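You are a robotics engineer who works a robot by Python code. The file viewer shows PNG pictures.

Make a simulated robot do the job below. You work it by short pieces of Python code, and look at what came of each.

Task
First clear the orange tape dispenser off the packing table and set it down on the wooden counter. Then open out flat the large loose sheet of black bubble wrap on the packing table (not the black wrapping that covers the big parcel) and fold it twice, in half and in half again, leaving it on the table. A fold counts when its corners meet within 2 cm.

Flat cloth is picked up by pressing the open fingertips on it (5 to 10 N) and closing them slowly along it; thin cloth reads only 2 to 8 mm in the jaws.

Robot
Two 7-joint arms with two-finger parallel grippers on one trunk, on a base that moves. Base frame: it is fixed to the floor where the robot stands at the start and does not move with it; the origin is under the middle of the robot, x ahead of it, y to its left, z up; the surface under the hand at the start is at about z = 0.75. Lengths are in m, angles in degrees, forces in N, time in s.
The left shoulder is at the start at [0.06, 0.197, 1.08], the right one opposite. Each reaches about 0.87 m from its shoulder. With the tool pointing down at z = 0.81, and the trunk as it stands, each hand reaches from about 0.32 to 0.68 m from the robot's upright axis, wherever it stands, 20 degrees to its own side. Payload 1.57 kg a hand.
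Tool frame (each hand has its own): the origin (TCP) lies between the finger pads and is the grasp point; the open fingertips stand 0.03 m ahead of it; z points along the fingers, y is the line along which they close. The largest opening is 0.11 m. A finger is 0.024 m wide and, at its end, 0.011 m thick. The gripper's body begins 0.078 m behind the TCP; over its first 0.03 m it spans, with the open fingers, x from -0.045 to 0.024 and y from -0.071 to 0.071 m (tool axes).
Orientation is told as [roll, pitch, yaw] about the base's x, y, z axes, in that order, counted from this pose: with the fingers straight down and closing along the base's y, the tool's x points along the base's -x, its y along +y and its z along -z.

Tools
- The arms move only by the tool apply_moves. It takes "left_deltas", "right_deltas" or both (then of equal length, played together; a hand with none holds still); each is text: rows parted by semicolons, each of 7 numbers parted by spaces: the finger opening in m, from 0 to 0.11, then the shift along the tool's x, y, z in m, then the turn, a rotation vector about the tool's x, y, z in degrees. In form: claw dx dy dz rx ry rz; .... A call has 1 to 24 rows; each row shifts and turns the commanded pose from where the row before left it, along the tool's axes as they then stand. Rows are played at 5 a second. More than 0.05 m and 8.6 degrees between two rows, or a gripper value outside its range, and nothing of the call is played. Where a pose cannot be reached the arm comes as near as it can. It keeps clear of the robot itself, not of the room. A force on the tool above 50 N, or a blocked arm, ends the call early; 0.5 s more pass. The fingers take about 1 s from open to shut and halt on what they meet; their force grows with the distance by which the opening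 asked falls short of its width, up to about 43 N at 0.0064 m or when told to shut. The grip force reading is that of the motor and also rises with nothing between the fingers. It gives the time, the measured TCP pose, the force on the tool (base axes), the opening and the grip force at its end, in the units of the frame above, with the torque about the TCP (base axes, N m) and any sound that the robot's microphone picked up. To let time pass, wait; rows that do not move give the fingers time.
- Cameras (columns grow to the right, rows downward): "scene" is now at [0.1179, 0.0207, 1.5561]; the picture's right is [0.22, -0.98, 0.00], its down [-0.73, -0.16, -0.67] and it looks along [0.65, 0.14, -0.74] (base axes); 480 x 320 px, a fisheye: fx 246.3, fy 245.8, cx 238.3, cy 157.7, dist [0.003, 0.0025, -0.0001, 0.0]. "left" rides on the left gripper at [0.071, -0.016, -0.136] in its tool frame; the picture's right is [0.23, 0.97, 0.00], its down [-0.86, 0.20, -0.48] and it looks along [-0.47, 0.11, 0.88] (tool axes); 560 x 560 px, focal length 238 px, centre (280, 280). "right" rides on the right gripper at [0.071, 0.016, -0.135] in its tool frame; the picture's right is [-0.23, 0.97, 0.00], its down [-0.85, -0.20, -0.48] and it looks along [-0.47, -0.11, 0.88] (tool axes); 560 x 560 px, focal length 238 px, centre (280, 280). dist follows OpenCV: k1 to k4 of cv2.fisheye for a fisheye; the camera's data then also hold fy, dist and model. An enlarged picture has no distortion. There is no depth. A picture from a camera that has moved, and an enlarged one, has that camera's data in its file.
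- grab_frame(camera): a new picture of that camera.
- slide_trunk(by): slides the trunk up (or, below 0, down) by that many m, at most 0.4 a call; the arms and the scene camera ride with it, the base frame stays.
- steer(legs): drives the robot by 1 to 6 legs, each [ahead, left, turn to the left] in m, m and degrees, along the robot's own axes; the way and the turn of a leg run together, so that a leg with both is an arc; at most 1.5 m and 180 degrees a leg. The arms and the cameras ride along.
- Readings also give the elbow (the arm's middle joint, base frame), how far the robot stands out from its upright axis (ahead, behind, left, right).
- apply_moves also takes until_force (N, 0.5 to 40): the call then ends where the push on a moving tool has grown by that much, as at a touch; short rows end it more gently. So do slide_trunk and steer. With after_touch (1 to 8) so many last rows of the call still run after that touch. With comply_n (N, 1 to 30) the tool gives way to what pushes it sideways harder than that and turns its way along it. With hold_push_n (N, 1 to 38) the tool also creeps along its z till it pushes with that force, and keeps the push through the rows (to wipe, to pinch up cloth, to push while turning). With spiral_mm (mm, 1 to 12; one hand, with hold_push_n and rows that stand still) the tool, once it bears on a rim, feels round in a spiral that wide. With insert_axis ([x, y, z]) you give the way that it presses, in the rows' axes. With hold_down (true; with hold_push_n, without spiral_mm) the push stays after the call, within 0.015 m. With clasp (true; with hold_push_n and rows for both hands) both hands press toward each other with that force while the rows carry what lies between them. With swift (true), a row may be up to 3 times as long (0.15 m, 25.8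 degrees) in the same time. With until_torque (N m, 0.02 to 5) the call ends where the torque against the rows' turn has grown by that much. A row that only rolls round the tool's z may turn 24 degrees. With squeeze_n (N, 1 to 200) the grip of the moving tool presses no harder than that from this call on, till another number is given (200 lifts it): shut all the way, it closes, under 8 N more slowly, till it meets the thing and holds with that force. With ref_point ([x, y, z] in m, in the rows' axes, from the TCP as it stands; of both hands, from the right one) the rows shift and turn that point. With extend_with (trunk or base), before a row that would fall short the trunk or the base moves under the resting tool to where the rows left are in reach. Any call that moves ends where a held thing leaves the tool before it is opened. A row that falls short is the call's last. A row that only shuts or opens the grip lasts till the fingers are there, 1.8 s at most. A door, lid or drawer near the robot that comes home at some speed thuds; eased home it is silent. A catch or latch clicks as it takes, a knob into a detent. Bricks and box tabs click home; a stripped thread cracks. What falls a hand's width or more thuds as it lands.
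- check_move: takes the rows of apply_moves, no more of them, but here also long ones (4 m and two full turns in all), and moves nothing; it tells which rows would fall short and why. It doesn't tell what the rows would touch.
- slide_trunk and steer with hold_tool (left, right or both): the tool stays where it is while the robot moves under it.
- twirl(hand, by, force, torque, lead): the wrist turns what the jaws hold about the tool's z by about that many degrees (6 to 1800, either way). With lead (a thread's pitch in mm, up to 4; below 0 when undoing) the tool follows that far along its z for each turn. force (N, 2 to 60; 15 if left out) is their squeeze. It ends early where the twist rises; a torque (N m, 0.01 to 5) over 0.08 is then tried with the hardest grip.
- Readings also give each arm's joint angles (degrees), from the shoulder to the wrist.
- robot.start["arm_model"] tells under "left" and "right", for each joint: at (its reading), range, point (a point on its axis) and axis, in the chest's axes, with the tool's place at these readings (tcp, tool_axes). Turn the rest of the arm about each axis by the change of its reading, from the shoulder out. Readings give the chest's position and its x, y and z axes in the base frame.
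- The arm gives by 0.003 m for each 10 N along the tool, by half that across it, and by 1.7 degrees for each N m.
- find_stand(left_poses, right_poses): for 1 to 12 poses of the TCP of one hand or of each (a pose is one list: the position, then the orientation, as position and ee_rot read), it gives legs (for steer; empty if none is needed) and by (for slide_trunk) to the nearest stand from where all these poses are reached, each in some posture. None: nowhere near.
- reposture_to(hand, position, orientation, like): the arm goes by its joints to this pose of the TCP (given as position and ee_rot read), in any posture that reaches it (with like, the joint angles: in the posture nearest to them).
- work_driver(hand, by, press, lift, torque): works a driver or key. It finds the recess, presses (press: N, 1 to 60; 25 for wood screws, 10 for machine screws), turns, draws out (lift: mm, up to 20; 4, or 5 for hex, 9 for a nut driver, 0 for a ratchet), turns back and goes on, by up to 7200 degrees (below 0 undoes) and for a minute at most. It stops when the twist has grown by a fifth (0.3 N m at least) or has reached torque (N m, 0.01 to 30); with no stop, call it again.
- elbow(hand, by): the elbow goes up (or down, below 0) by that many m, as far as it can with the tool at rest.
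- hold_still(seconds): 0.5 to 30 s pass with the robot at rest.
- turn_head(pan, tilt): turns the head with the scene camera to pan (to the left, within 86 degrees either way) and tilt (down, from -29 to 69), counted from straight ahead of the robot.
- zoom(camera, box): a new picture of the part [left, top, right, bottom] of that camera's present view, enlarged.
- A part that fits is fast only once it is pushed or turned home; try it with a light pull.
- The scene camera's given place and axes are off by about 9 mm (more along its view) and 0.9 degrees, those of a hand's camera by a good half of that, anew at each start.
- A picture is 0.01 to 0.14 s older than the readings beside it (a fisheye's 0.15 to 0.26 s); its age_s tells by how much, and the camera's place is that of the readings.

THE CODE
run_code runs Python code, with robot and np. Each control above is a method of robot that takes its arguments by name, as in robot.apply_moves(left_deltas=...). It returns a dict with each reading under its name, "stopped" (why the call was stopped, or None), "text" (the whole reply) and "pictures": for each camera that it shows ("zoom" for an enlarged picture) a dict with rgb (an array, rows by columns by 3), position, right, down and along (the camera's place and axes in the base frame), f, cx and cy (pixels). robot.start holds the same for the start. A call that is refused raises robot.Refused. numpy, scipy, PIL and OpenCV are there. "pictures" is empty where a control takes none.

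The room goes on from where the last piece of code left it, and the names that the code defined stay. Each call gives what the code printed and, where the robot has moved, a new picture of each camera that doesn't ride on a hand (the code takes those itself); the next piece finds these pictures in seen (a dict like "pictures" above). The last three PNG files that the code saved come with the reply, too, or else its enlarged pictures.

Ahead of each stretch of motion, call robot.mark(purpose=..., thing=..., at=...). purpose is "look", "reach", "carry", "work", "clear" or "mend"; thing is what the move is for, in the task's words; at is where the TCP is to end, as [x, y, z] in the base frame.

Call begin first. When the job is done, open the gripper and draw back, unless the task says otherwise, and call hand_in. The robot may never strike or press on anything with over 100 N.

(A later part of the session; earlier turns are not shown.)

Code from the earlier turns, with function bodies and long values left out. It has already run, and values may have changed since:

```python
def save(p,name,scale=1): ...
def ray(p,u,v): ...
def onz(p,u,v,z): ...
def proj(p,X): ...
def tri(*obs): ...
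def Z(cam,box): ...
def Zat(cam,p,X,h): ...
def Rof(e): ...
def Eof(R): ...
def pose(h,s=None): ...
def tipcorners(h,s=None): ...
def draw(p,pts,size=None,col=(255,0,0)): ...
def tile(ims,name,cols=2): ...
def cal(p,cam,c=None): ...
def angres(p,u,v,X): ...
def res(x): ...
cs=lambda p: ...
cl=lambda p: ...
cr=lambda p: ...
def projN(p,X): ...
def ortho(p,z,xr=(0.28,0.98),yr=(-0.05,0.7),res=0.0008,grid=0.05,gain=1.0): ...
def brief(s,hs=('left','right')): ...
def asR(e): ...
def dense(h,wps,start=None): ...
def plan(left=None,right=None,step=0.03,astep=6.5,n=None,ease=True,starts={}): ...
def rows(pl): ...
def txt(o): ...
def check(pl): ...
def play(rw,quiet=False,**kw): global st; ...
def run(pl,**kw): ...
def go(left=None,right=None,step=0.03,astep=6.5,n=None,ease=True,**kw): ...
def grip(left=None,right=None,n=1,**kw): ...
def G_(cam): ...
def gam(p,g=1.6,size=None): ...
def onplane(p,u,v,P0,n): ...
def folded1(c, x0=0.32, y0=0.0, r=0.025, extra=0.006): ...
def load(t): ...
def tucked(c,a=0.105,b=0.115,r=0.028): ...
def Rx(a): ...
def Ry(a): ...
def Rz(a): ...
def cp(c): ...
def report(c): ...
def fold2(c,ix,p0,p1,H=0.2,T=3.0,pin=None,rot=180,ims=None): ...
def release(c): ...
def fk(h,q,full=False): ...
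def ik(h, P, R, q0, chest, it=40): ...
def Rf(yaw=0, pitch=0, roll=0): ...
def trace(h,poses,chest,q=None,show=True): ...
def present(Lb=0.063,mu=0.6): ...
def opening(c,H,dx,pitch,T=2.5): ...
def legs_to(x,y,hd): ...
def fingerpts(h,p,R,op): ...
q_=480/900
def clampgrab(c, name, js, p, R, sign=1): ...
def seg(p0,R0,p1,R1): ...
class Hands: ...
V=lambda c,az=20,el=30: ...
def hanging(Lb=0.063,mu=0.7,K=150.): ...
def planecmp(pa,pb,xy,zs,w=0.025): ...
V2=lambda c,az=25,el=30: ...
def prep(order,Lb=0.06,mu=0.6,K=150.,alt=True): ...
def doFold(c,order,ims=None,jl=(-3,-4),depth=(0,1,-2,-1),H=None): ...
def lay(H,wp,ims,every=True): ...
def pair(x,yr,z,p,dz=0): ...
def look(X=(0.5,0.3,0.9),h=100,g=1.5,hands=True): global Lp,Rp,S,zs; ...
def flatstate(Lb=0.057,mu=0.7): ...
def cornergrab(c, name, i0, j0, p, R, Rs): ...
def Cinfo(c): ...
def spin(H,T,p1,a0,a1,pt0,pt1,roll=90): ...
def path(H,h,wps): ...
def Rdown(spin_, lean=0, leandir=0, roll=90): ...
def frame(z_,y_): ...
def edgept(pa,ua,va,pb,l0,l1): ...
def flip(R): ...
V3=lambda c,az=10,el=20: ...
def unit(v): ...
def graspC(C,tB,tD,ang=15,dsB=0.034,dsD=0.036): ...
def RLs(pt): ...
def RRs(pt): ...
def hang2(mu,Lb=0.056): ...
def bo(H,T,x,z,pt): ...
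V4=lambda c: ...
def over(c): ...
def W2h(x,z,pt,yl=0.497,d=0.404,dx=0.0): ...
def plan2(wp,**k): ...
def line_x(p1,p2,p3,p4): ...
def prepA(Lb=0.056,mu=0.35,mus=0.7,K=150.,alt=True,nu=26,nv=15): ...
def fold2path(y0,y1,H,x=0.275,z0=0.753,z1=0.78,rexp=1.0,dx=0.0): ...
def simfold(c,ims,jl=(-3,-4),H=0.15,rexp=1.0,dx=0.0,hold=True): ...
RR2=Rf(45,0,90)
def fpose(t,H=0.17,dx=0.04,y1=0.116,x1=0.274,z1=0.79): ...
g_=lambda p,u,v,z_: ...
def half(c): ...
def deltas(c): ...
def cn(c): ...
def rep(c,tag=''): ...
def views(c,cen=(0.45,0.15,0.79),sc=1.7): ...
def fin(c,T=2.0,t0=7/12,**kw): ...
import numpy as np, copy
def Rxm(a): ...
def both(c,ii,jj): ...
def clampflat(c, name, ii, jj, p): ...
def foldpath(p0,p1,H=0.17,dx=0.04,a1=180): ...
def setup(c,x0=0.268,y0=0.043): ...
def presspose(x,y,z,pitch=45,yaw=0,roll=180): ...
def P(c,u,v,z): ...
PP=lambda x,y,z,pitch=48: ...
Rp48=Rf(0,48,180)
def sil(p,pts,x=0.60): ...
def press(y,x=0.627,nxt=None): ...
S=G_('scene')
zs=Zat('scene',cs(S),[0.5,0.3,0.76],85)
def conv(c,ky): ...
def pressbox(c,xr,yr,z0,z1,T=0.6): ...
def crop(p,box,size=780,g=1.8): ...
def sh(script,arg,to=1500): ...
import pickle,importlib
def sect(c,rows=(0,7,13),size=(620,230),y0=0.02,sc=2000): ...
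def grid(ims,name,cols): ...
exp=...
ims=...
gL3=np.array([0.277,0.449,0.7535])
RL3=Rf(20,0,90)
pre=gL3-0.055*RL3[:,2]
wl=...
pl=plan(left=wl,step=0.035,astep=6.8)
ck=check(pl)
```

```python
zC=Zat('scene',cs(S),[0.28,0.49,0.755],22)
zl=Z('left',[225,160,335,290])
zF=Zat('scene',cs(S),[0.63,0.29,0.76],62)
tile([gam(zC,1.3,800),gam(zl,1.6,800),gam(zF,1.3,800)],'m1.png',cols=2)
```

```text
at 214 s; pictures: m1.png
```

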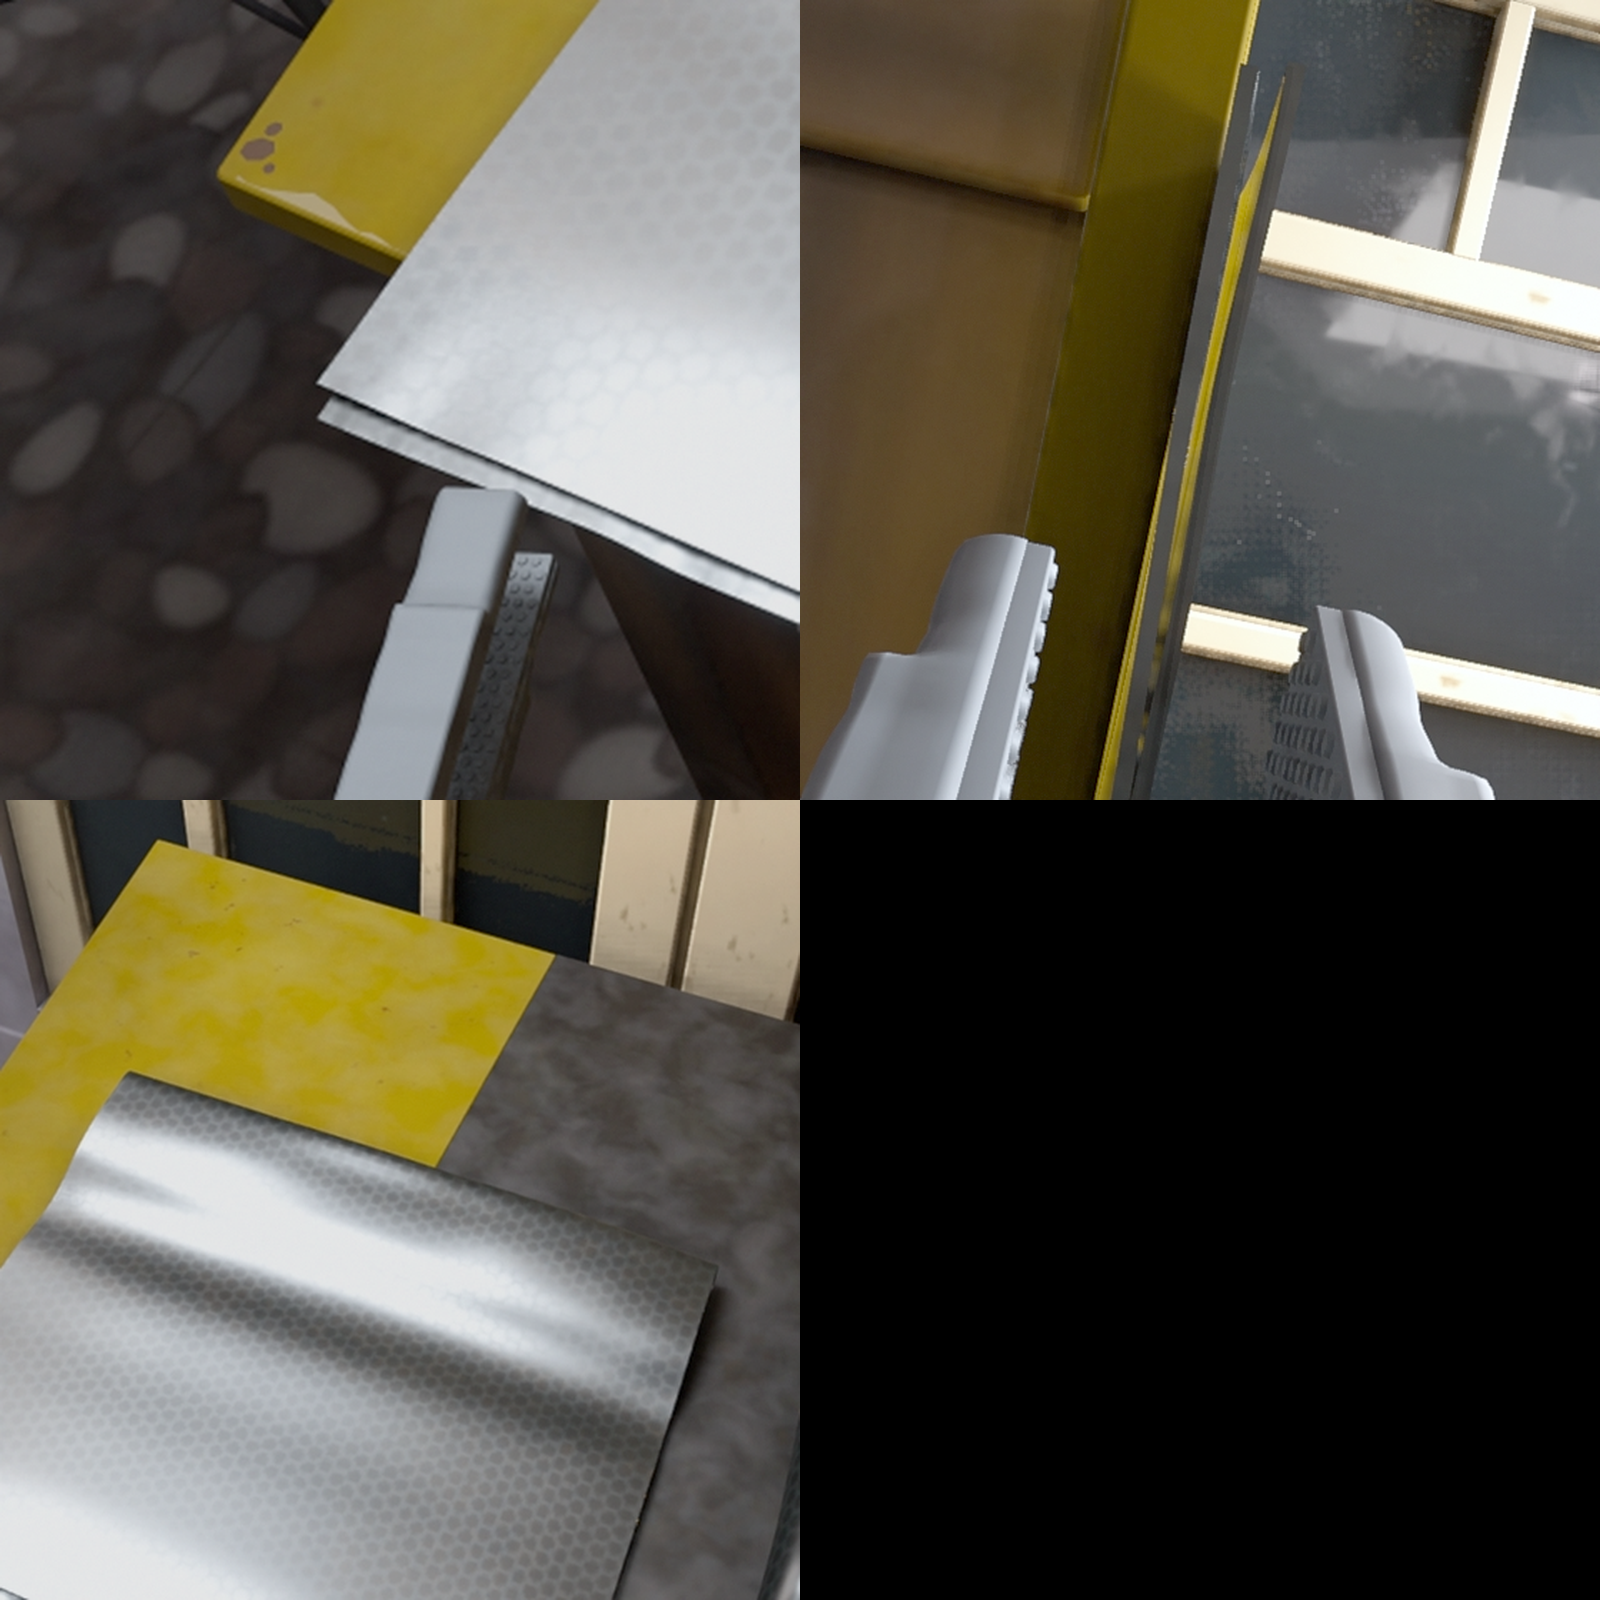

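```python
a=480/800;b=560/800
print('C',tri((cs(zC),318*a,383*a),(cl(zl),497*b,77*b)))
print('D',tri((cs(zC),319*a,418*a),(cl(zl),457*b,69*b)))
q=a
print(P(cs(zF),129,271,0.765),P(cs(zF),718,467,0.765),P(cs(zF),440,368,0.765))
print('table edge',P(cs(zC),218,176,0.75),P(cs(zC),402,262,0.75))
```

```text
C (array([0.2693, 0.5191, 0.7548]), [0.0016, 0.0016])
D (array([0.2618, 0.5159, 0.7489]), [0.0009, 0.0009])
[0.6539 0.529  0.765 ] [0.6451 0.0631 0.765 ] [0.6547 0.2722 0.765 ]
table edge [0.3174 0.5986 0.75  ] [0.3142 0.5254 0.75  ]
at 214 s; pictures: none, as the robot has not moved
```

```python
gL3=np.array([0.2765,0.449,0.7535])
go(left=[(gL3,RL3,0.026)],step=0.018)
grip(left=0.0,n=1,squeeze_n=25)
pL0,RL0=pose('left')
def fp2(t,H=0.168,dx=0.038,p1=np.array([0.278,0.131,0.790])):
    s=(1-np.cos(np.pi*t))/2;p=pL0+(p1-pL0)*s
    p[2]+=H*np.sin(np.pi*t);p[0]+=dx*np.sin(np.pi*t)
    return p,Rx(180*t)@RL3
for t in (0,0.25,0.5,0.75,1): print(t,np.round(fp2(t)[0],3),np.round(Eof(fp2(t)[1]),1),np.round(fpose(t)[0],3),np.round(Eof(fpose(t)[1]),1))
wl=[(*fp2(t),0.0) for t in np.arange(1,13)/12]
pl=plan(left=wl,step=0.025,astep=7.0,ease=False)
for h,v in pl.items():
    rr=rows(v);print(len(rr))
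look((0.45,0.28,0.76),100)
```

```text
t 215.0 stopped None
left [0.2771, 0.4485, 0.7545] [90.0, 0.2, -70.2] F [-1.4, -0.8, 0.3] open 0.0262 grip 0.1 J [89.0, 100.0, 18.2, 109.8, 114.1, 84.3, 55.4]
left joints allow a turn about the tool's z of: [250.0, -120.0] | robot x, y, heading: [-0.1219, -0.0105, 0.3]
t 216.1 stopped None
left [0.2767, 0.4486, 0.7545] [89.8, 0.0, -70.1] F [0.0, 0.2, 0.9] open 0.0065 grip 24.7 J [89.0, 99.9, 18.2, 109.9, 114.2, 84.1, 55.6]
left joints allow a turn about the tool's z of: [250.0, -120.0] | robot x, y, heading: [-0.1219, -0.0105, 0.3]
0 [0.277 0.449 0.754] [ 90.  -0. -70.] [0.277 0.432 0.752] [ 90.   0. -70.]
0.25 [0.304 0.402 0.878] [108.9  41.6 -62.8] [0.305 0.386 0.882] [108.9  41.6 -62.8]
0.5 [0.315 0.29  0.94 ] [180.  70.  -0.] [0.316 0.274 0.941] [180.  70.   0.]
0.75 [0.305 0.178 0.904] [-108.9   41.6   62.8] [0.303 0.162 0.901] [-108.9   41.6   62.8]
1 [0.278 0.131 0.79 ] [-90.   0.  70.] [0.274 0.116 0.79 ] [-90.   0.  70.]
26
at 216 s; pictures: scene, z2.png, z1.png
```

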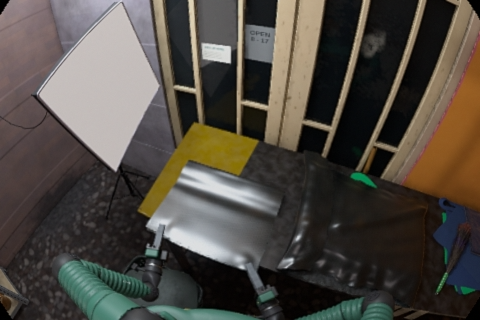

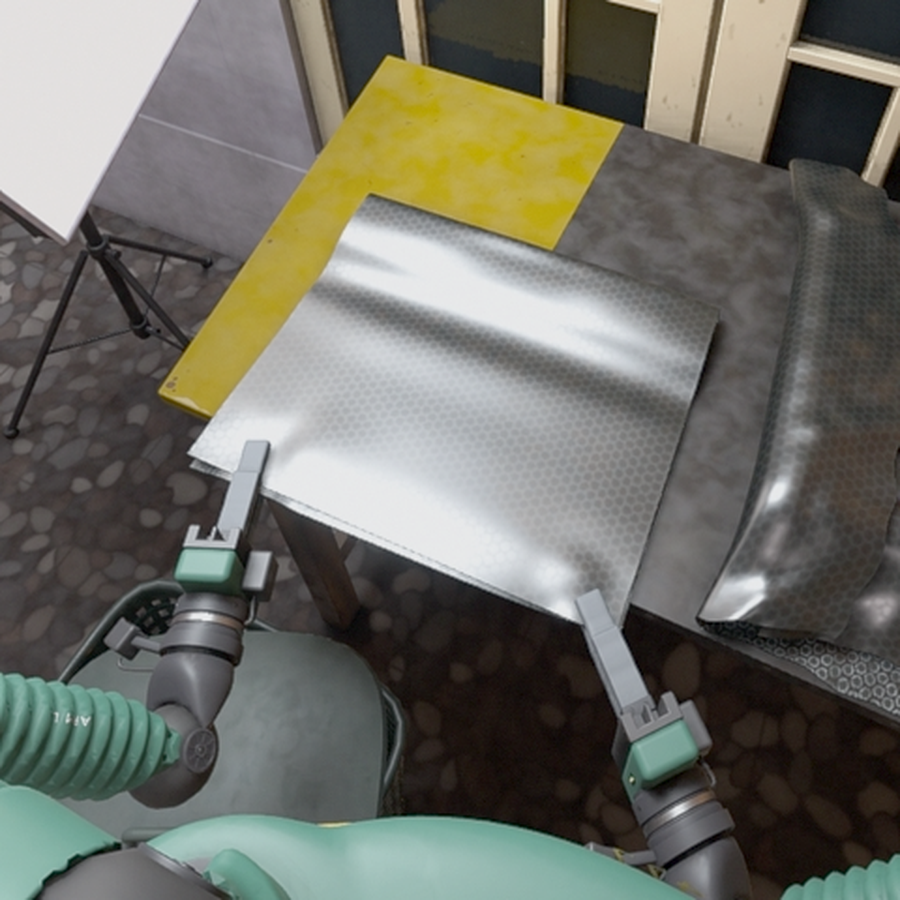

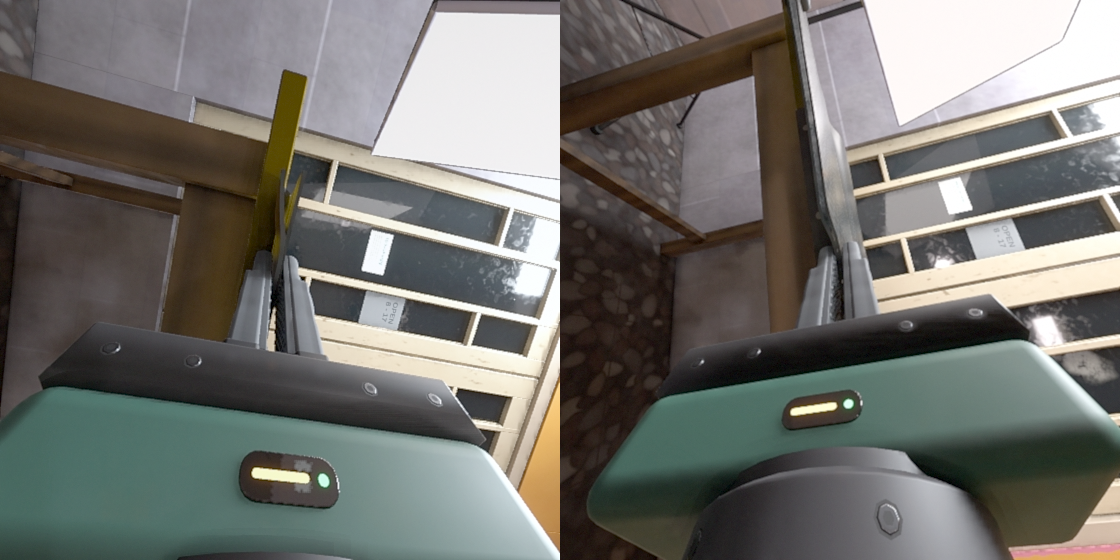

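```python
pl=plan(left=wl,n=24,ease=False)
ck=check(pl)
if 'every row is in reach' in ck['text']:
    robot.mark(purpose='work',thing='black bubble wrap sheet',at=[0.278,0.131,0.79])
    run(pl)
    look((0.45,0.18,0.78),80)
```

```text
24 rows: every row is in reach
t 221.3 stopped None
left [0.2783, 0.13, 0.7881] [-90.3, -0.4, 70.0] F [0.1, 0.3, 0.0] open 0.0065 grip 25.0 J [52.7, 103.3, 13.3, 125.7, 108.5, 92.7, -141.0]
left joints allow a turn about the tool's z of: [40.0, -320.0] | robot x, y, heading: [-0.1219, -0.0105, 0.3]
at 222 s; pictures: scene, z2.png, z1.png
```

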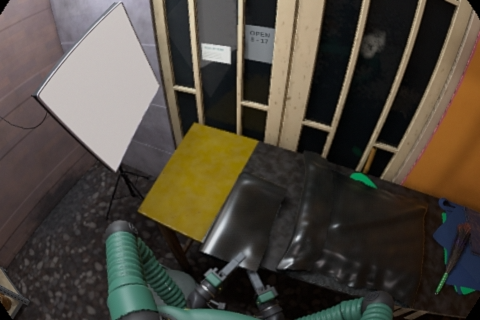

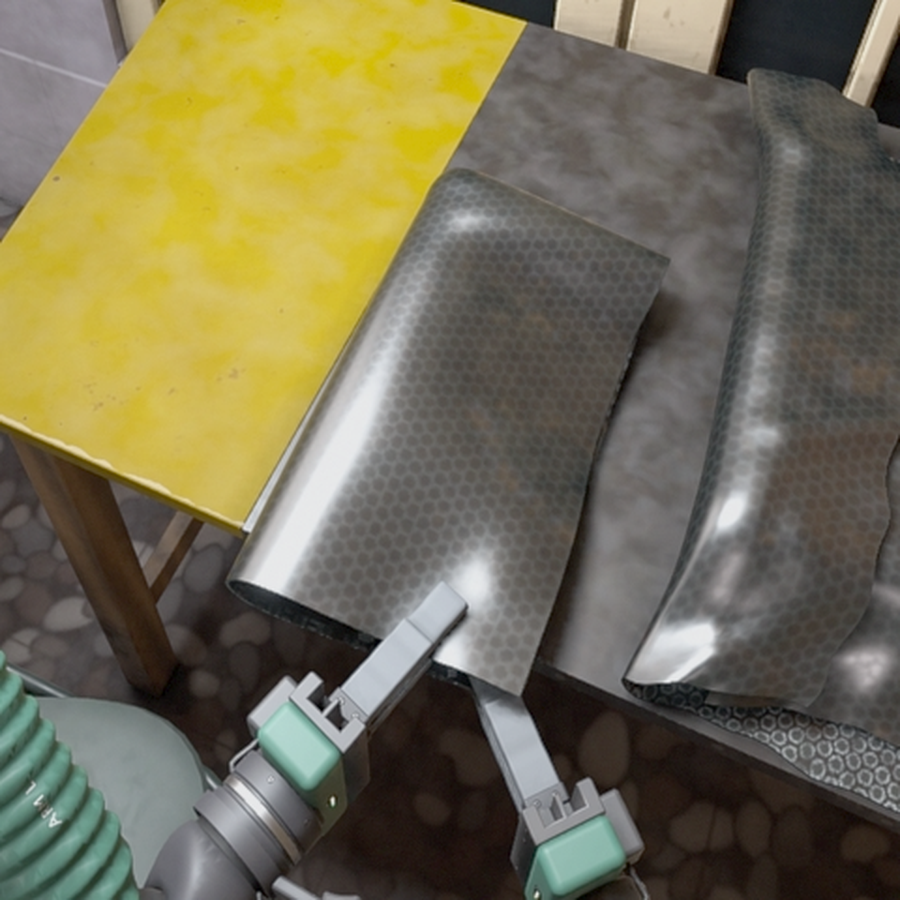

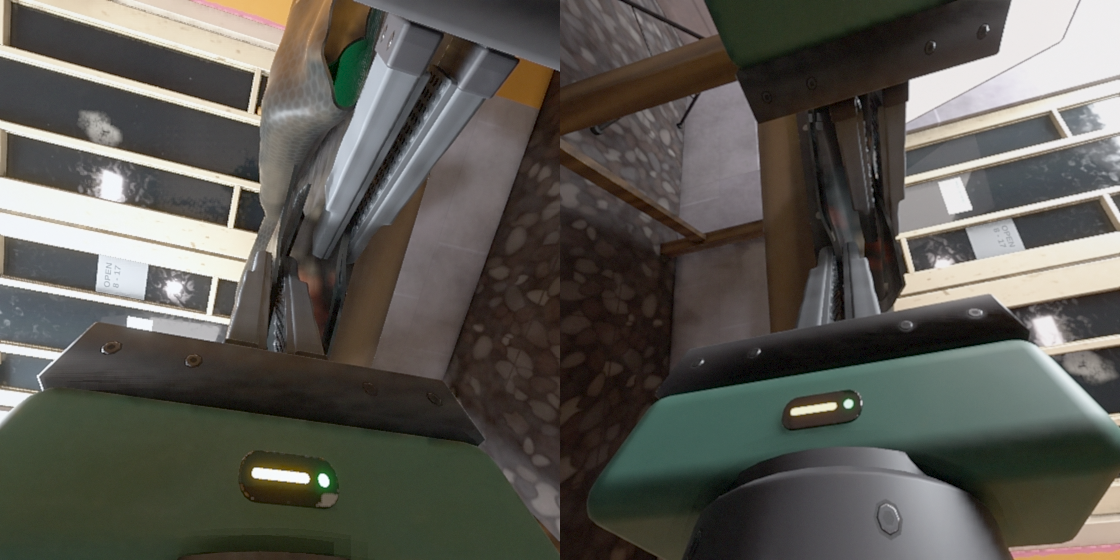

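```python
zN=Zat('scene',cs(S),[0.275,0.17,0.77],40)
zF=Zat('scene',cs(S),[0.62,0.10,0.78],28)
zl=Z('left',[230,150,380,360])
zr=Z('right',[220,80,380,330])
tile([gam(zN,1.9,800),gam(zF,1.9,800),gam(zl,1.9,800),gam(zr,1.9,800)],'m1.png',cols=2)
```

```text
at 222 s; pictures: m1.png
```

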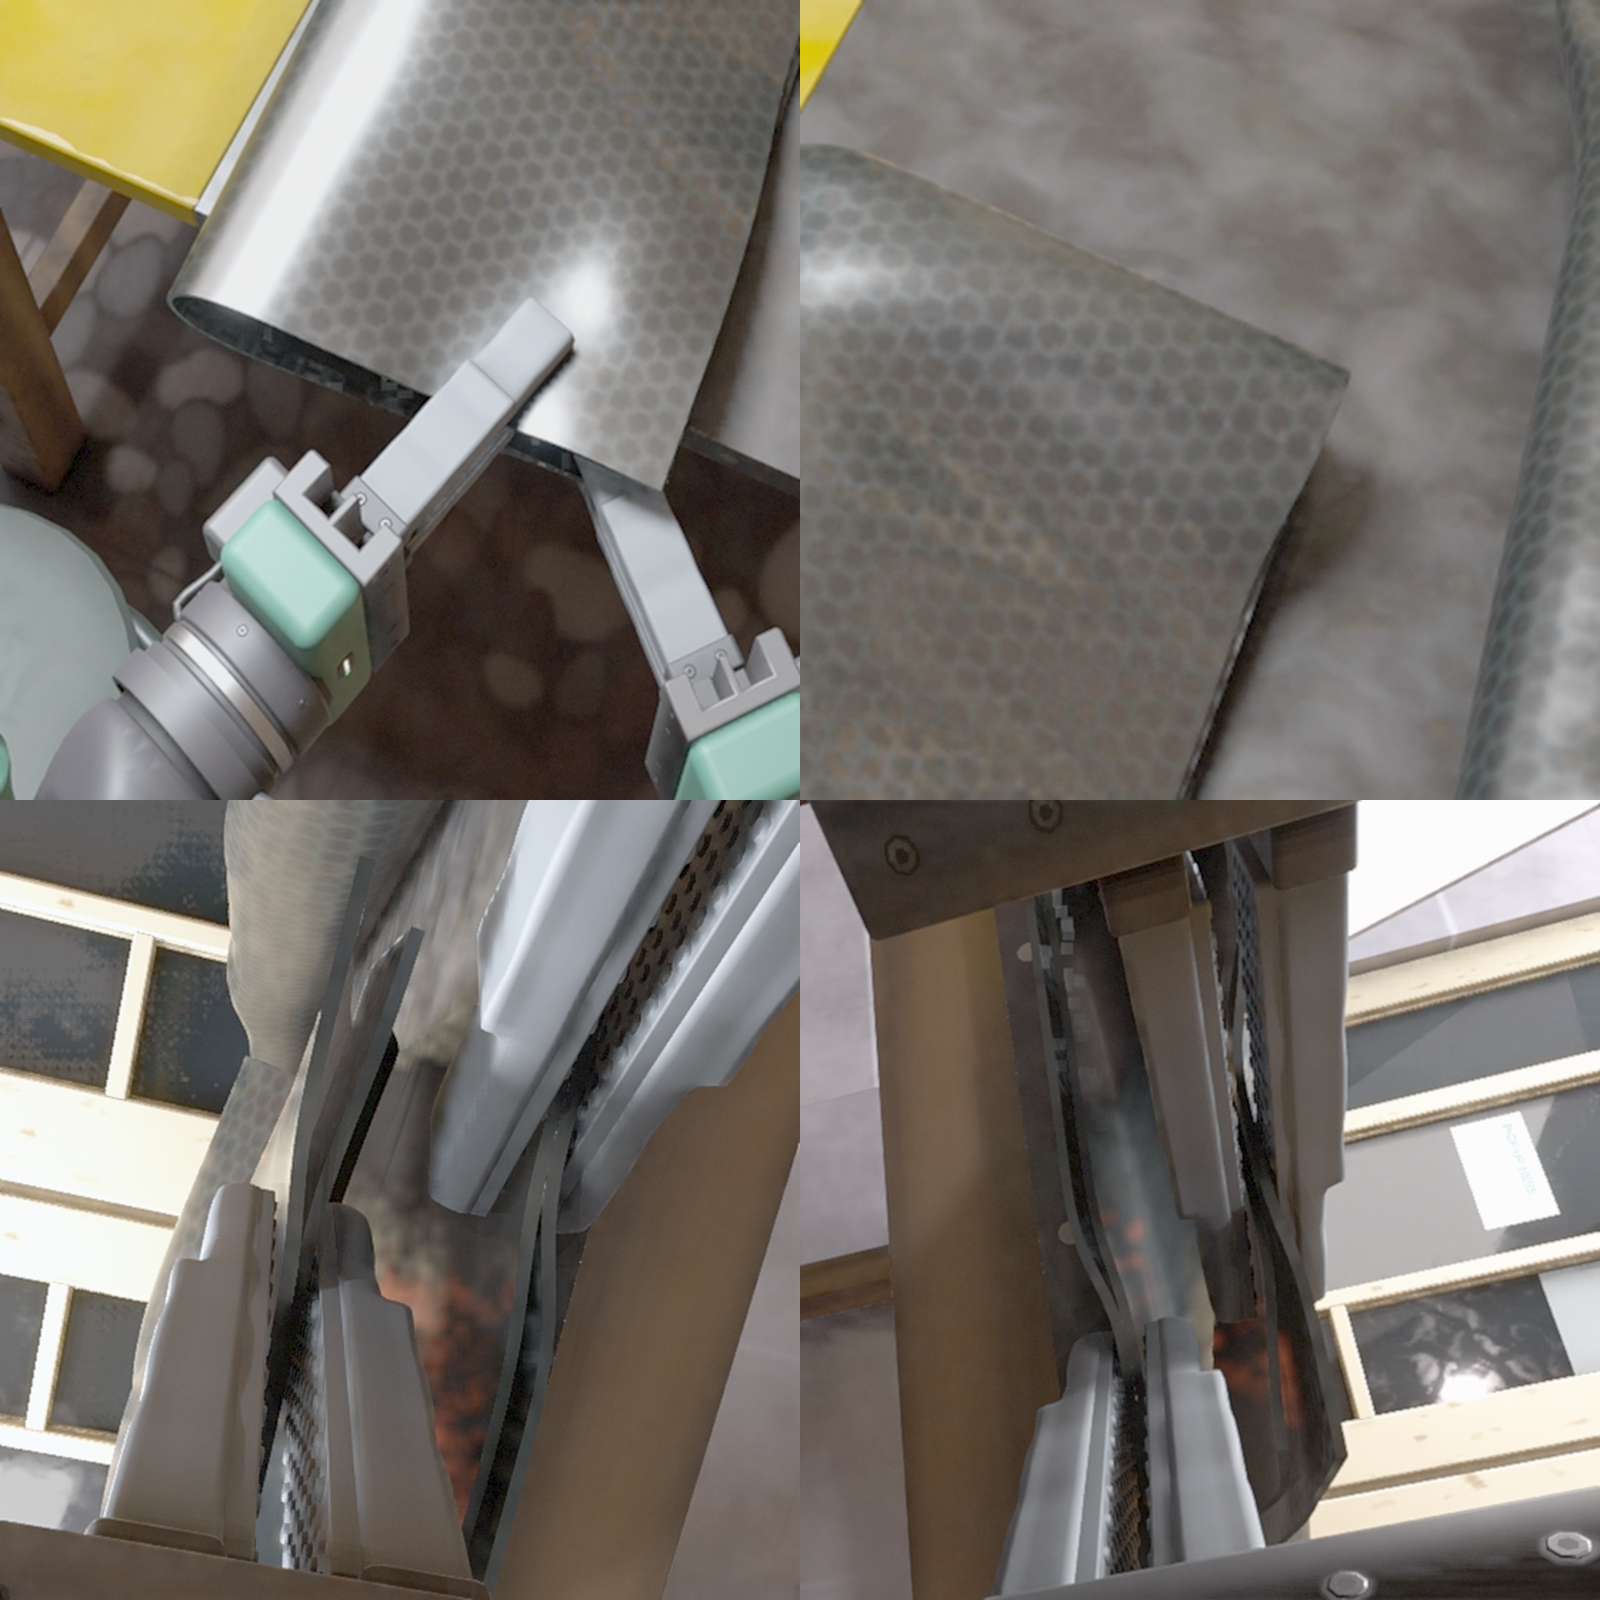

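```python
print('D',tri((cs(zN),665*a,492*a),(cl(zl),367*b,58*b)))
print('D r',tri((cs(zN),665*a,492*a),(cr(zr),541*b,655*b)))
print('C',tri((cr(zr),478*b,668*b),(cl(zl),416*b,130*b)))
print('far flap',tri((cs(zF),549*a,375*a),(cl(zl),248*b,258*b)))
print('loop extreme',P(cs(zN),168,295,0.775),P(cs(zN),168,295,0.785))
print('far loop',np.round(onz(cs(zs),452*q_,168*q_,0.79),4),np.round(onz(cs(zs),432*q_,185*q_,0.79),4))
print('static far',[np.round(proj(cs(zF),np.array(X))/a) for X in [(0.645,0.063,0.762),(0.56,0.062,0.77),(0.5,0.062,0.757)]])
```

```text
D (array([0.2616, 0.0587, 0.7938]), [0.0006, 0.0006])
D r (array([0.2612, 0.0587, 0.7937]), [0.0006, 0.0006])
C (array([0.2777, 0.0629, 0.7825]), [0.0, 0.0])
far flap (array([0.6266, 0.0522, 0.8074]), [0.0006, 0.0006])
loop extreme [0.2628 0.2748 0.775 ] [0.2596 0.2718 0.785 ]
far loop [0.666  0.2613 0.79  ] [0.6403 0.2706 0.79  ]
static far [array([512., 406.]), array([454., 590.]), array([399., 764.])]
at 222 s; pictures: none, as the robot has not moved
```

```python
zN2=Zat('scene',cs(S),[0.268,0.22,0.77],20)
zl2=Z('left',[265,250,375,360])
zr2=Z('right',[230,95,340,205])
zr3=Z('right',[270,200,380,310])
tile([gam(zN2,2.6,800),gam(zl2,2.4,800),gam(zr2,2.6,800),gam(zr3,2.6,800)],'m1.png',cols=2)
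```

```text
at 222 s; pictures: m1.png
```

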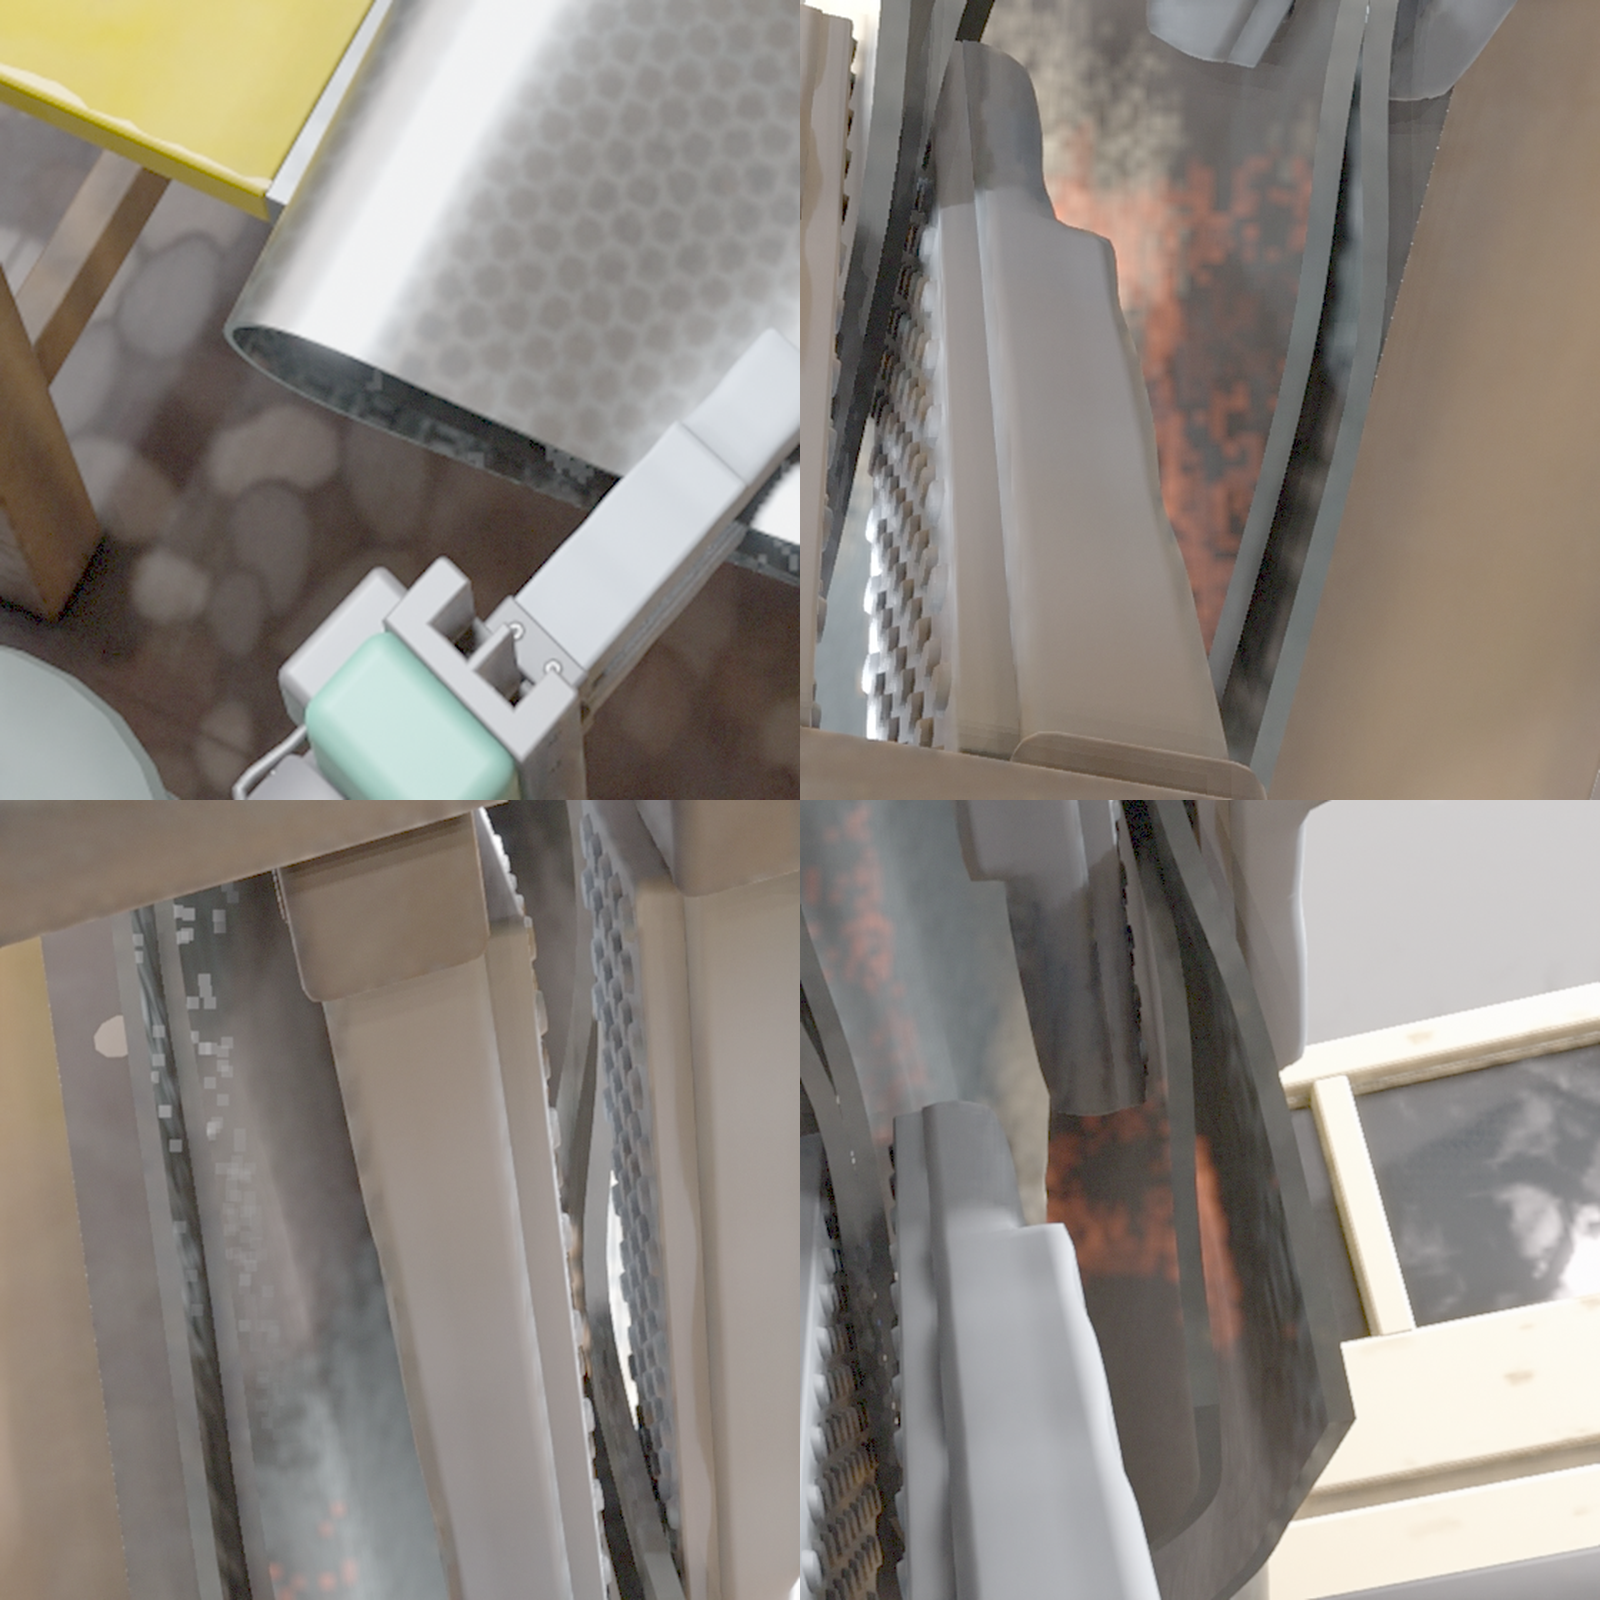

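```python
print('C',tri((cr(zr3),408*b,605*b),(cl(zl),416*b,130*b)))
print('D',tri((cr(zr3),543*b,615*b),(cl(zl),367*b,58*b)))
print(pose('left'))
```

```text
C (array([0.2704, 0.0648, 0.7837]), [0.0002, 0.0002])
D (array([0.2615, 0.0594, 0.794 ]), [0.0001, 0.0001])
(array([0.2783, 0.13  , 0.7881]), array([[-0.342 ,  0.0073,  0.9397],
       [-0.9397,  0.0048, -0.342 ],
       [-0.007 , -1.    ,  0.0052]]))
at 222 s; pictures: none, as the robot has not moved
```

```python
pl_,Rl_=pose('left');RL4=Rx(180)@RL3
robot.mark(purpose='work',thing='black bubble wrap sheet',at=[0.281,0.131,0.771])
go(left=[(np.array([0.281,0.131,0.770]),RL4,0.0)],step=0.006,ease=False,until_force=3)
S=G_('scene');Lp=G_('left');Rp=G_('right')
zl=Z('left',[230,150,380,360]);zr=Z('right',[220,130,380,330])
tile([gam(zl,2.0,800),gam(zr,2.0,800)],'m1.png',cols=2)
```

```text
t 223.3 stopped stopped in row 4 (left hand): the force on the tool changed by as much as was asked; the commanded pose now lies on the row's line, as far along as the tool got
left [0.2813, 0.1307, 0.7724] [-90.0, 0.2, 70.0] F [0.3, -0.5, 0.8] open 0.0065 grip 24.7 J [52.5, 105.0, 13.3, 122.5, 108.7, 91.9, -139.1]
left joints allow a turn about the tool's z of: [40.0, -310.0] | robot x, y, heading: [-0.1219, -0.0105, 0.3] | stopped in row 4 (left hand): the force on the tool changed by as much as was asked; the commanded pose now lies on the row's line, as far along as the tool got
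at 223 s; pictures: scene, m1.png
```

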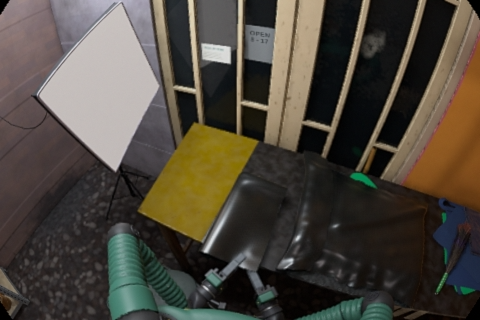

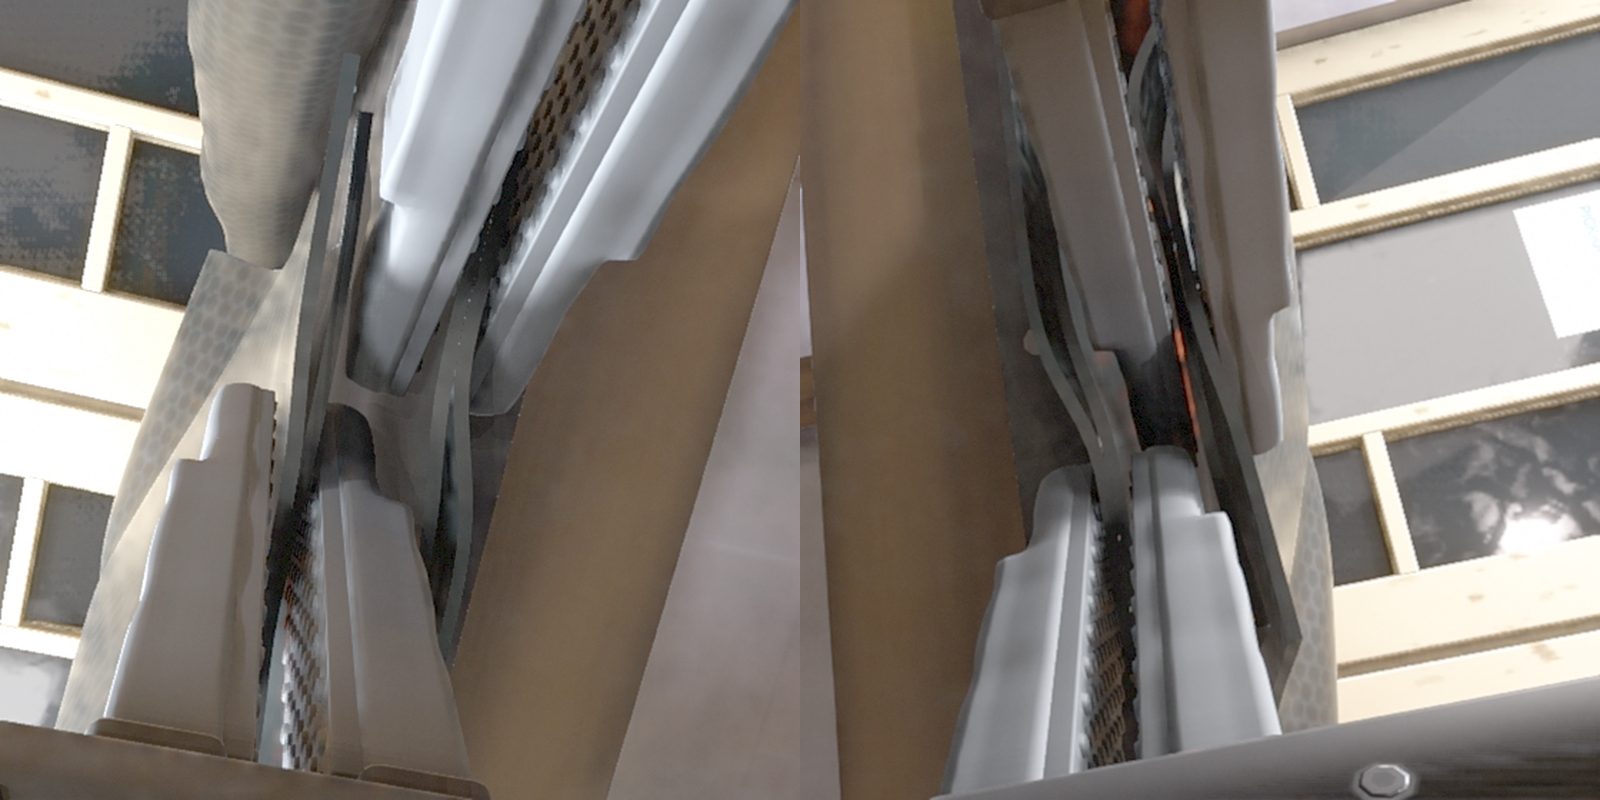

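```python
pr,Rr=pose('right')
back=pr-0.058*RR2[:,2]
robot.mark(purpose='clear',thing='black bubble wrap sheet',at=[float(v) for v in back])
grip(right=0.014,n=1)
go(right=[(pr-0.044*RR2[:,2]+[0,0,-0.002],RR2,0.014),(np.array([back[0],back[1]-0.003,0.762]),RR2,0.052)],step=0.016)
S=G_('scene');Lp=G_('left');Rp=G_('right')
zl=Z('left',[230,150,380,360]);zr=Z('right',[200,130,380,330]);zN=Zat('scene',cs(S),[0.275,0.09,0.765],20);zs=Zat('scene',cs(S),[0.45,0.17,0.77],70)
tile([gam(zl,2.0,800),gam(zr,2.0,800),gam(zN,2.0,800),gam(zs,1.7,800)],'m1.png',cols=2)
```

```text
t 223.9 stopped None
right [0.2694, 0.0763, 0.7524] [89.8, -0.2, -45.1] F [1.0, -0.6, -2.6] open 0.0135 grip 0.0 J [23.9, 113.3, 29.3, 111.3, -63.8, -79.2, 37.6]
right joints allow a turn about the tool's z of: [10.0, -220.0] | robot x, y, heading: [-0.1219, -0.0105, 0.3]
t 225.5 stopped None
right [0.2285, 0.0317, 0.7633] [89.9, 0.0, -45.0] F [0.3, 0.4, -0.8] open 0.052 grip 0.0 J [28.7, 111.4, 20.7, 118.9, -69.5, -85.3, 36.0]
right joints allow a turn about the tool's z of: [140.0, -220.0] | robot x, y, heading: [-0.1219, -0.0105, 0.3]
at 226 s; pictures: scene, m1.png
```

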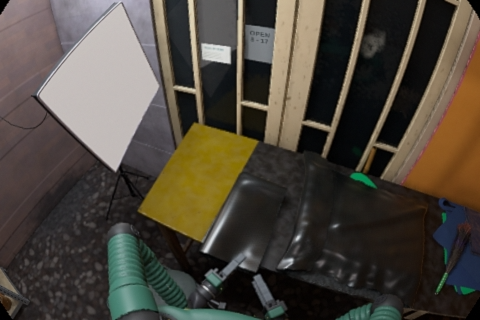

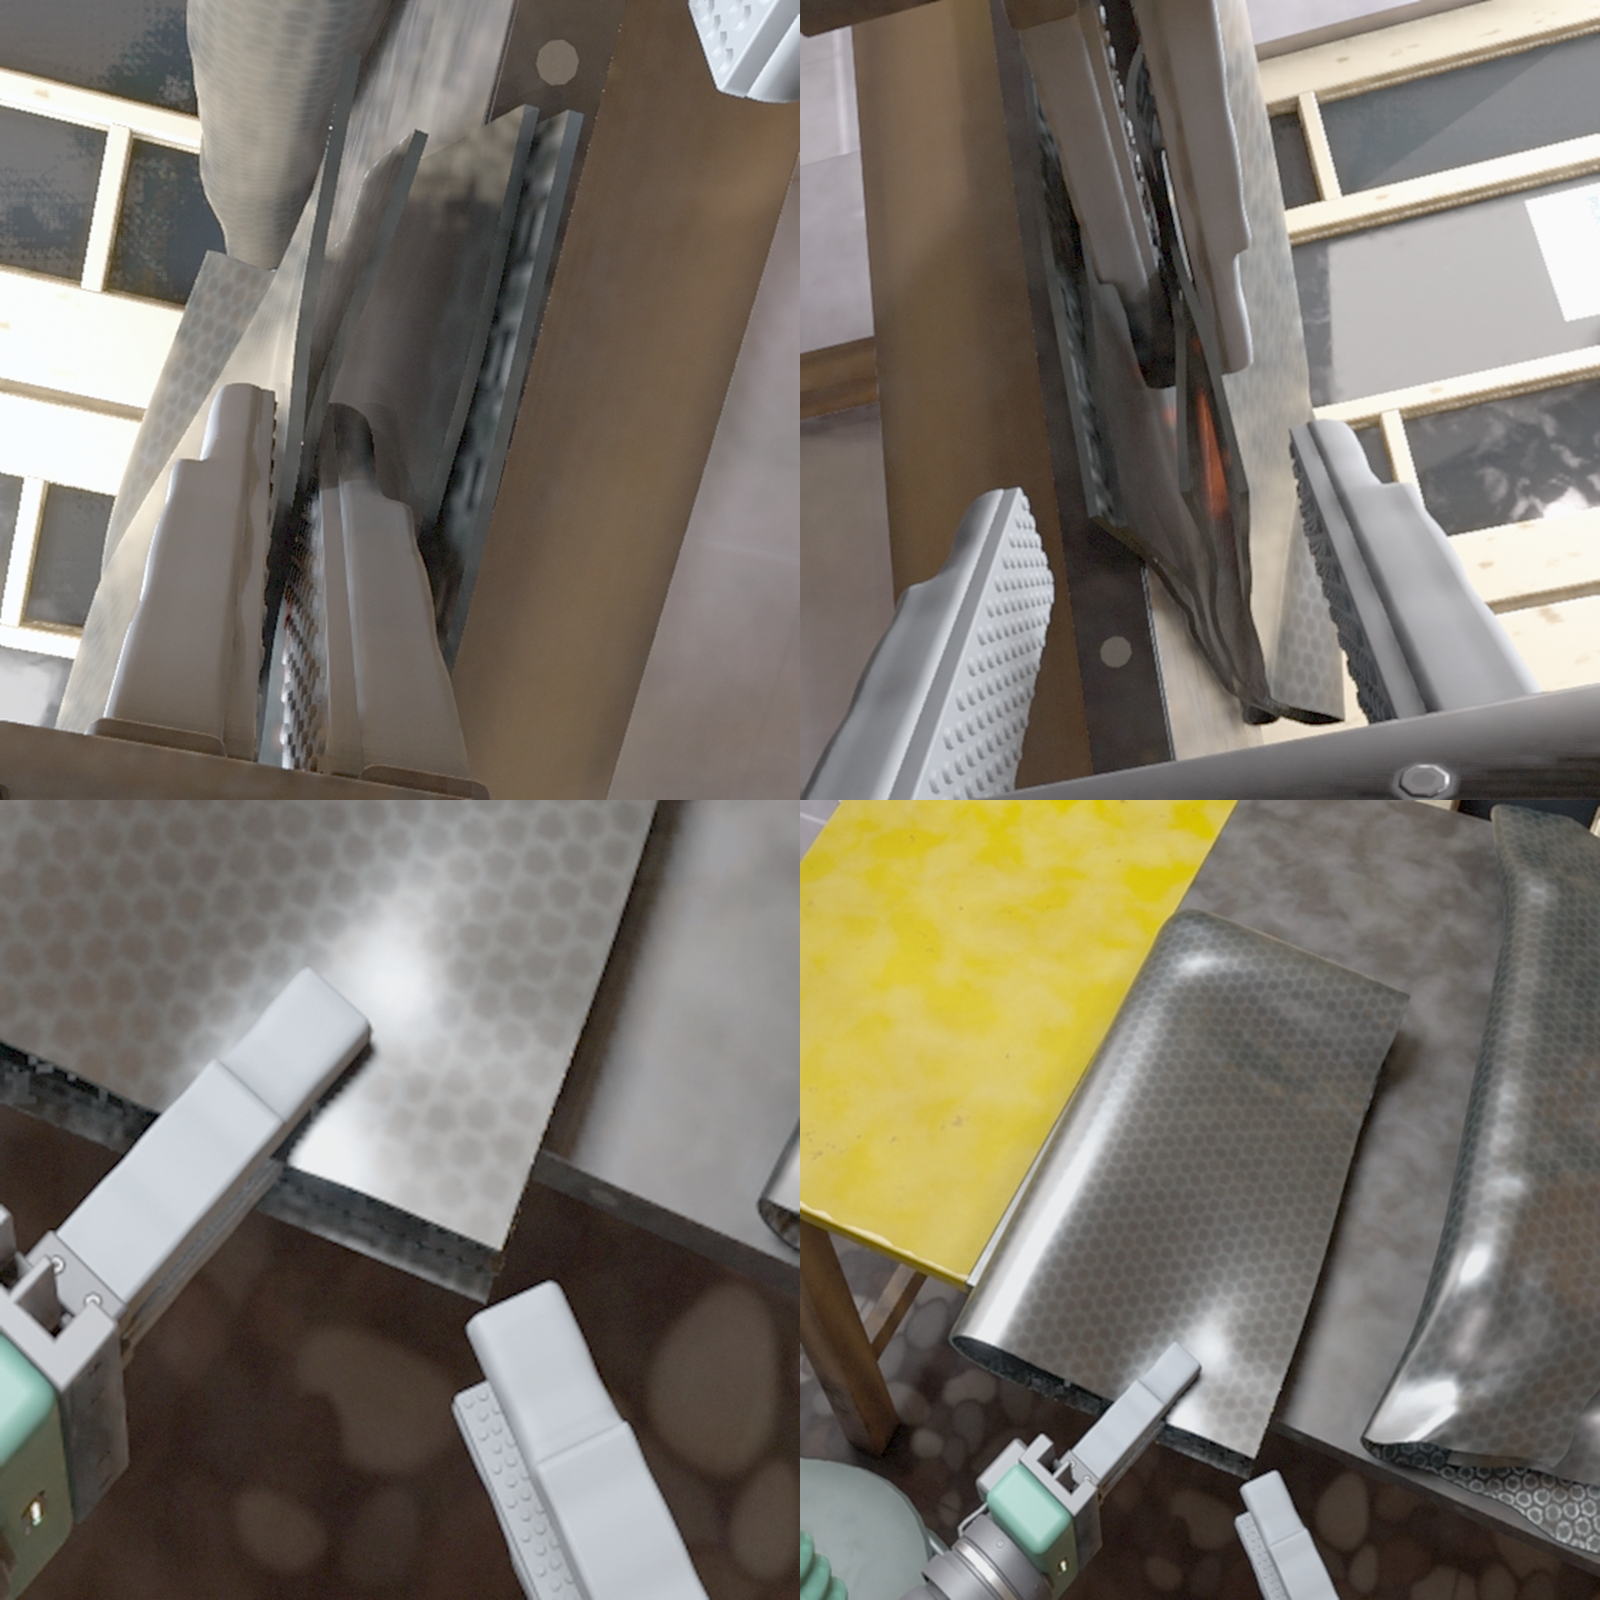

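```python
Lc=dict(A=(575,112),B=(531,105),C=(421,131),D=(353,56));Rc=dict(A=(292,515),B=(322,527),C=(386,492),D=(445,492))
for k in 'ABCD': print(k,tri((cl(zl),Lc[k][0]*b,Lc[k][1]*b),(cr(zr),Rc[k][0]*b,Rc[k][1]*b)))
print('A scene',tri((cl(zl),575*b,112*b),(cs(zN),487*a,498*a)))
print('far flap',tri((cl(zl),208*b,251*b),(cs(zs),610*a,196*a)), tri((cr(zr),543*b,719*b),(cs(zs),610*a,196*a)))
o,d=ray(cr(zr),476*b,719*b);print('far static',np.round(o+d*(0.647-o[0])/d[0],4))
```

```text
A (array([0.2631, 0.0613, 0.7469]), [0.001, 0.001])
B (array([0.2697, 0.0597, 0.7518]), [0.0012, 0.0012])
C (array([0.2735, 0.0662, 0.7667]), [0.0013, 0.0013])
D (array([0.2669, 0.0604, 0.7797]), [0.0013, 0.0013])
A scene (array([0.2633, 0.0612, 0.7457]), [0.0001, 0.0001])
far flap (array([0.6322, 0.0547, 0.8084]), [0.0003, 0.0003]) (array([0.6318, 0.057 , 0.8084]), [0.0021, 0.0021])
far static [0.647  0.0686 0.7703]
at 226 s; pictures: none, as the robot has not moved
```

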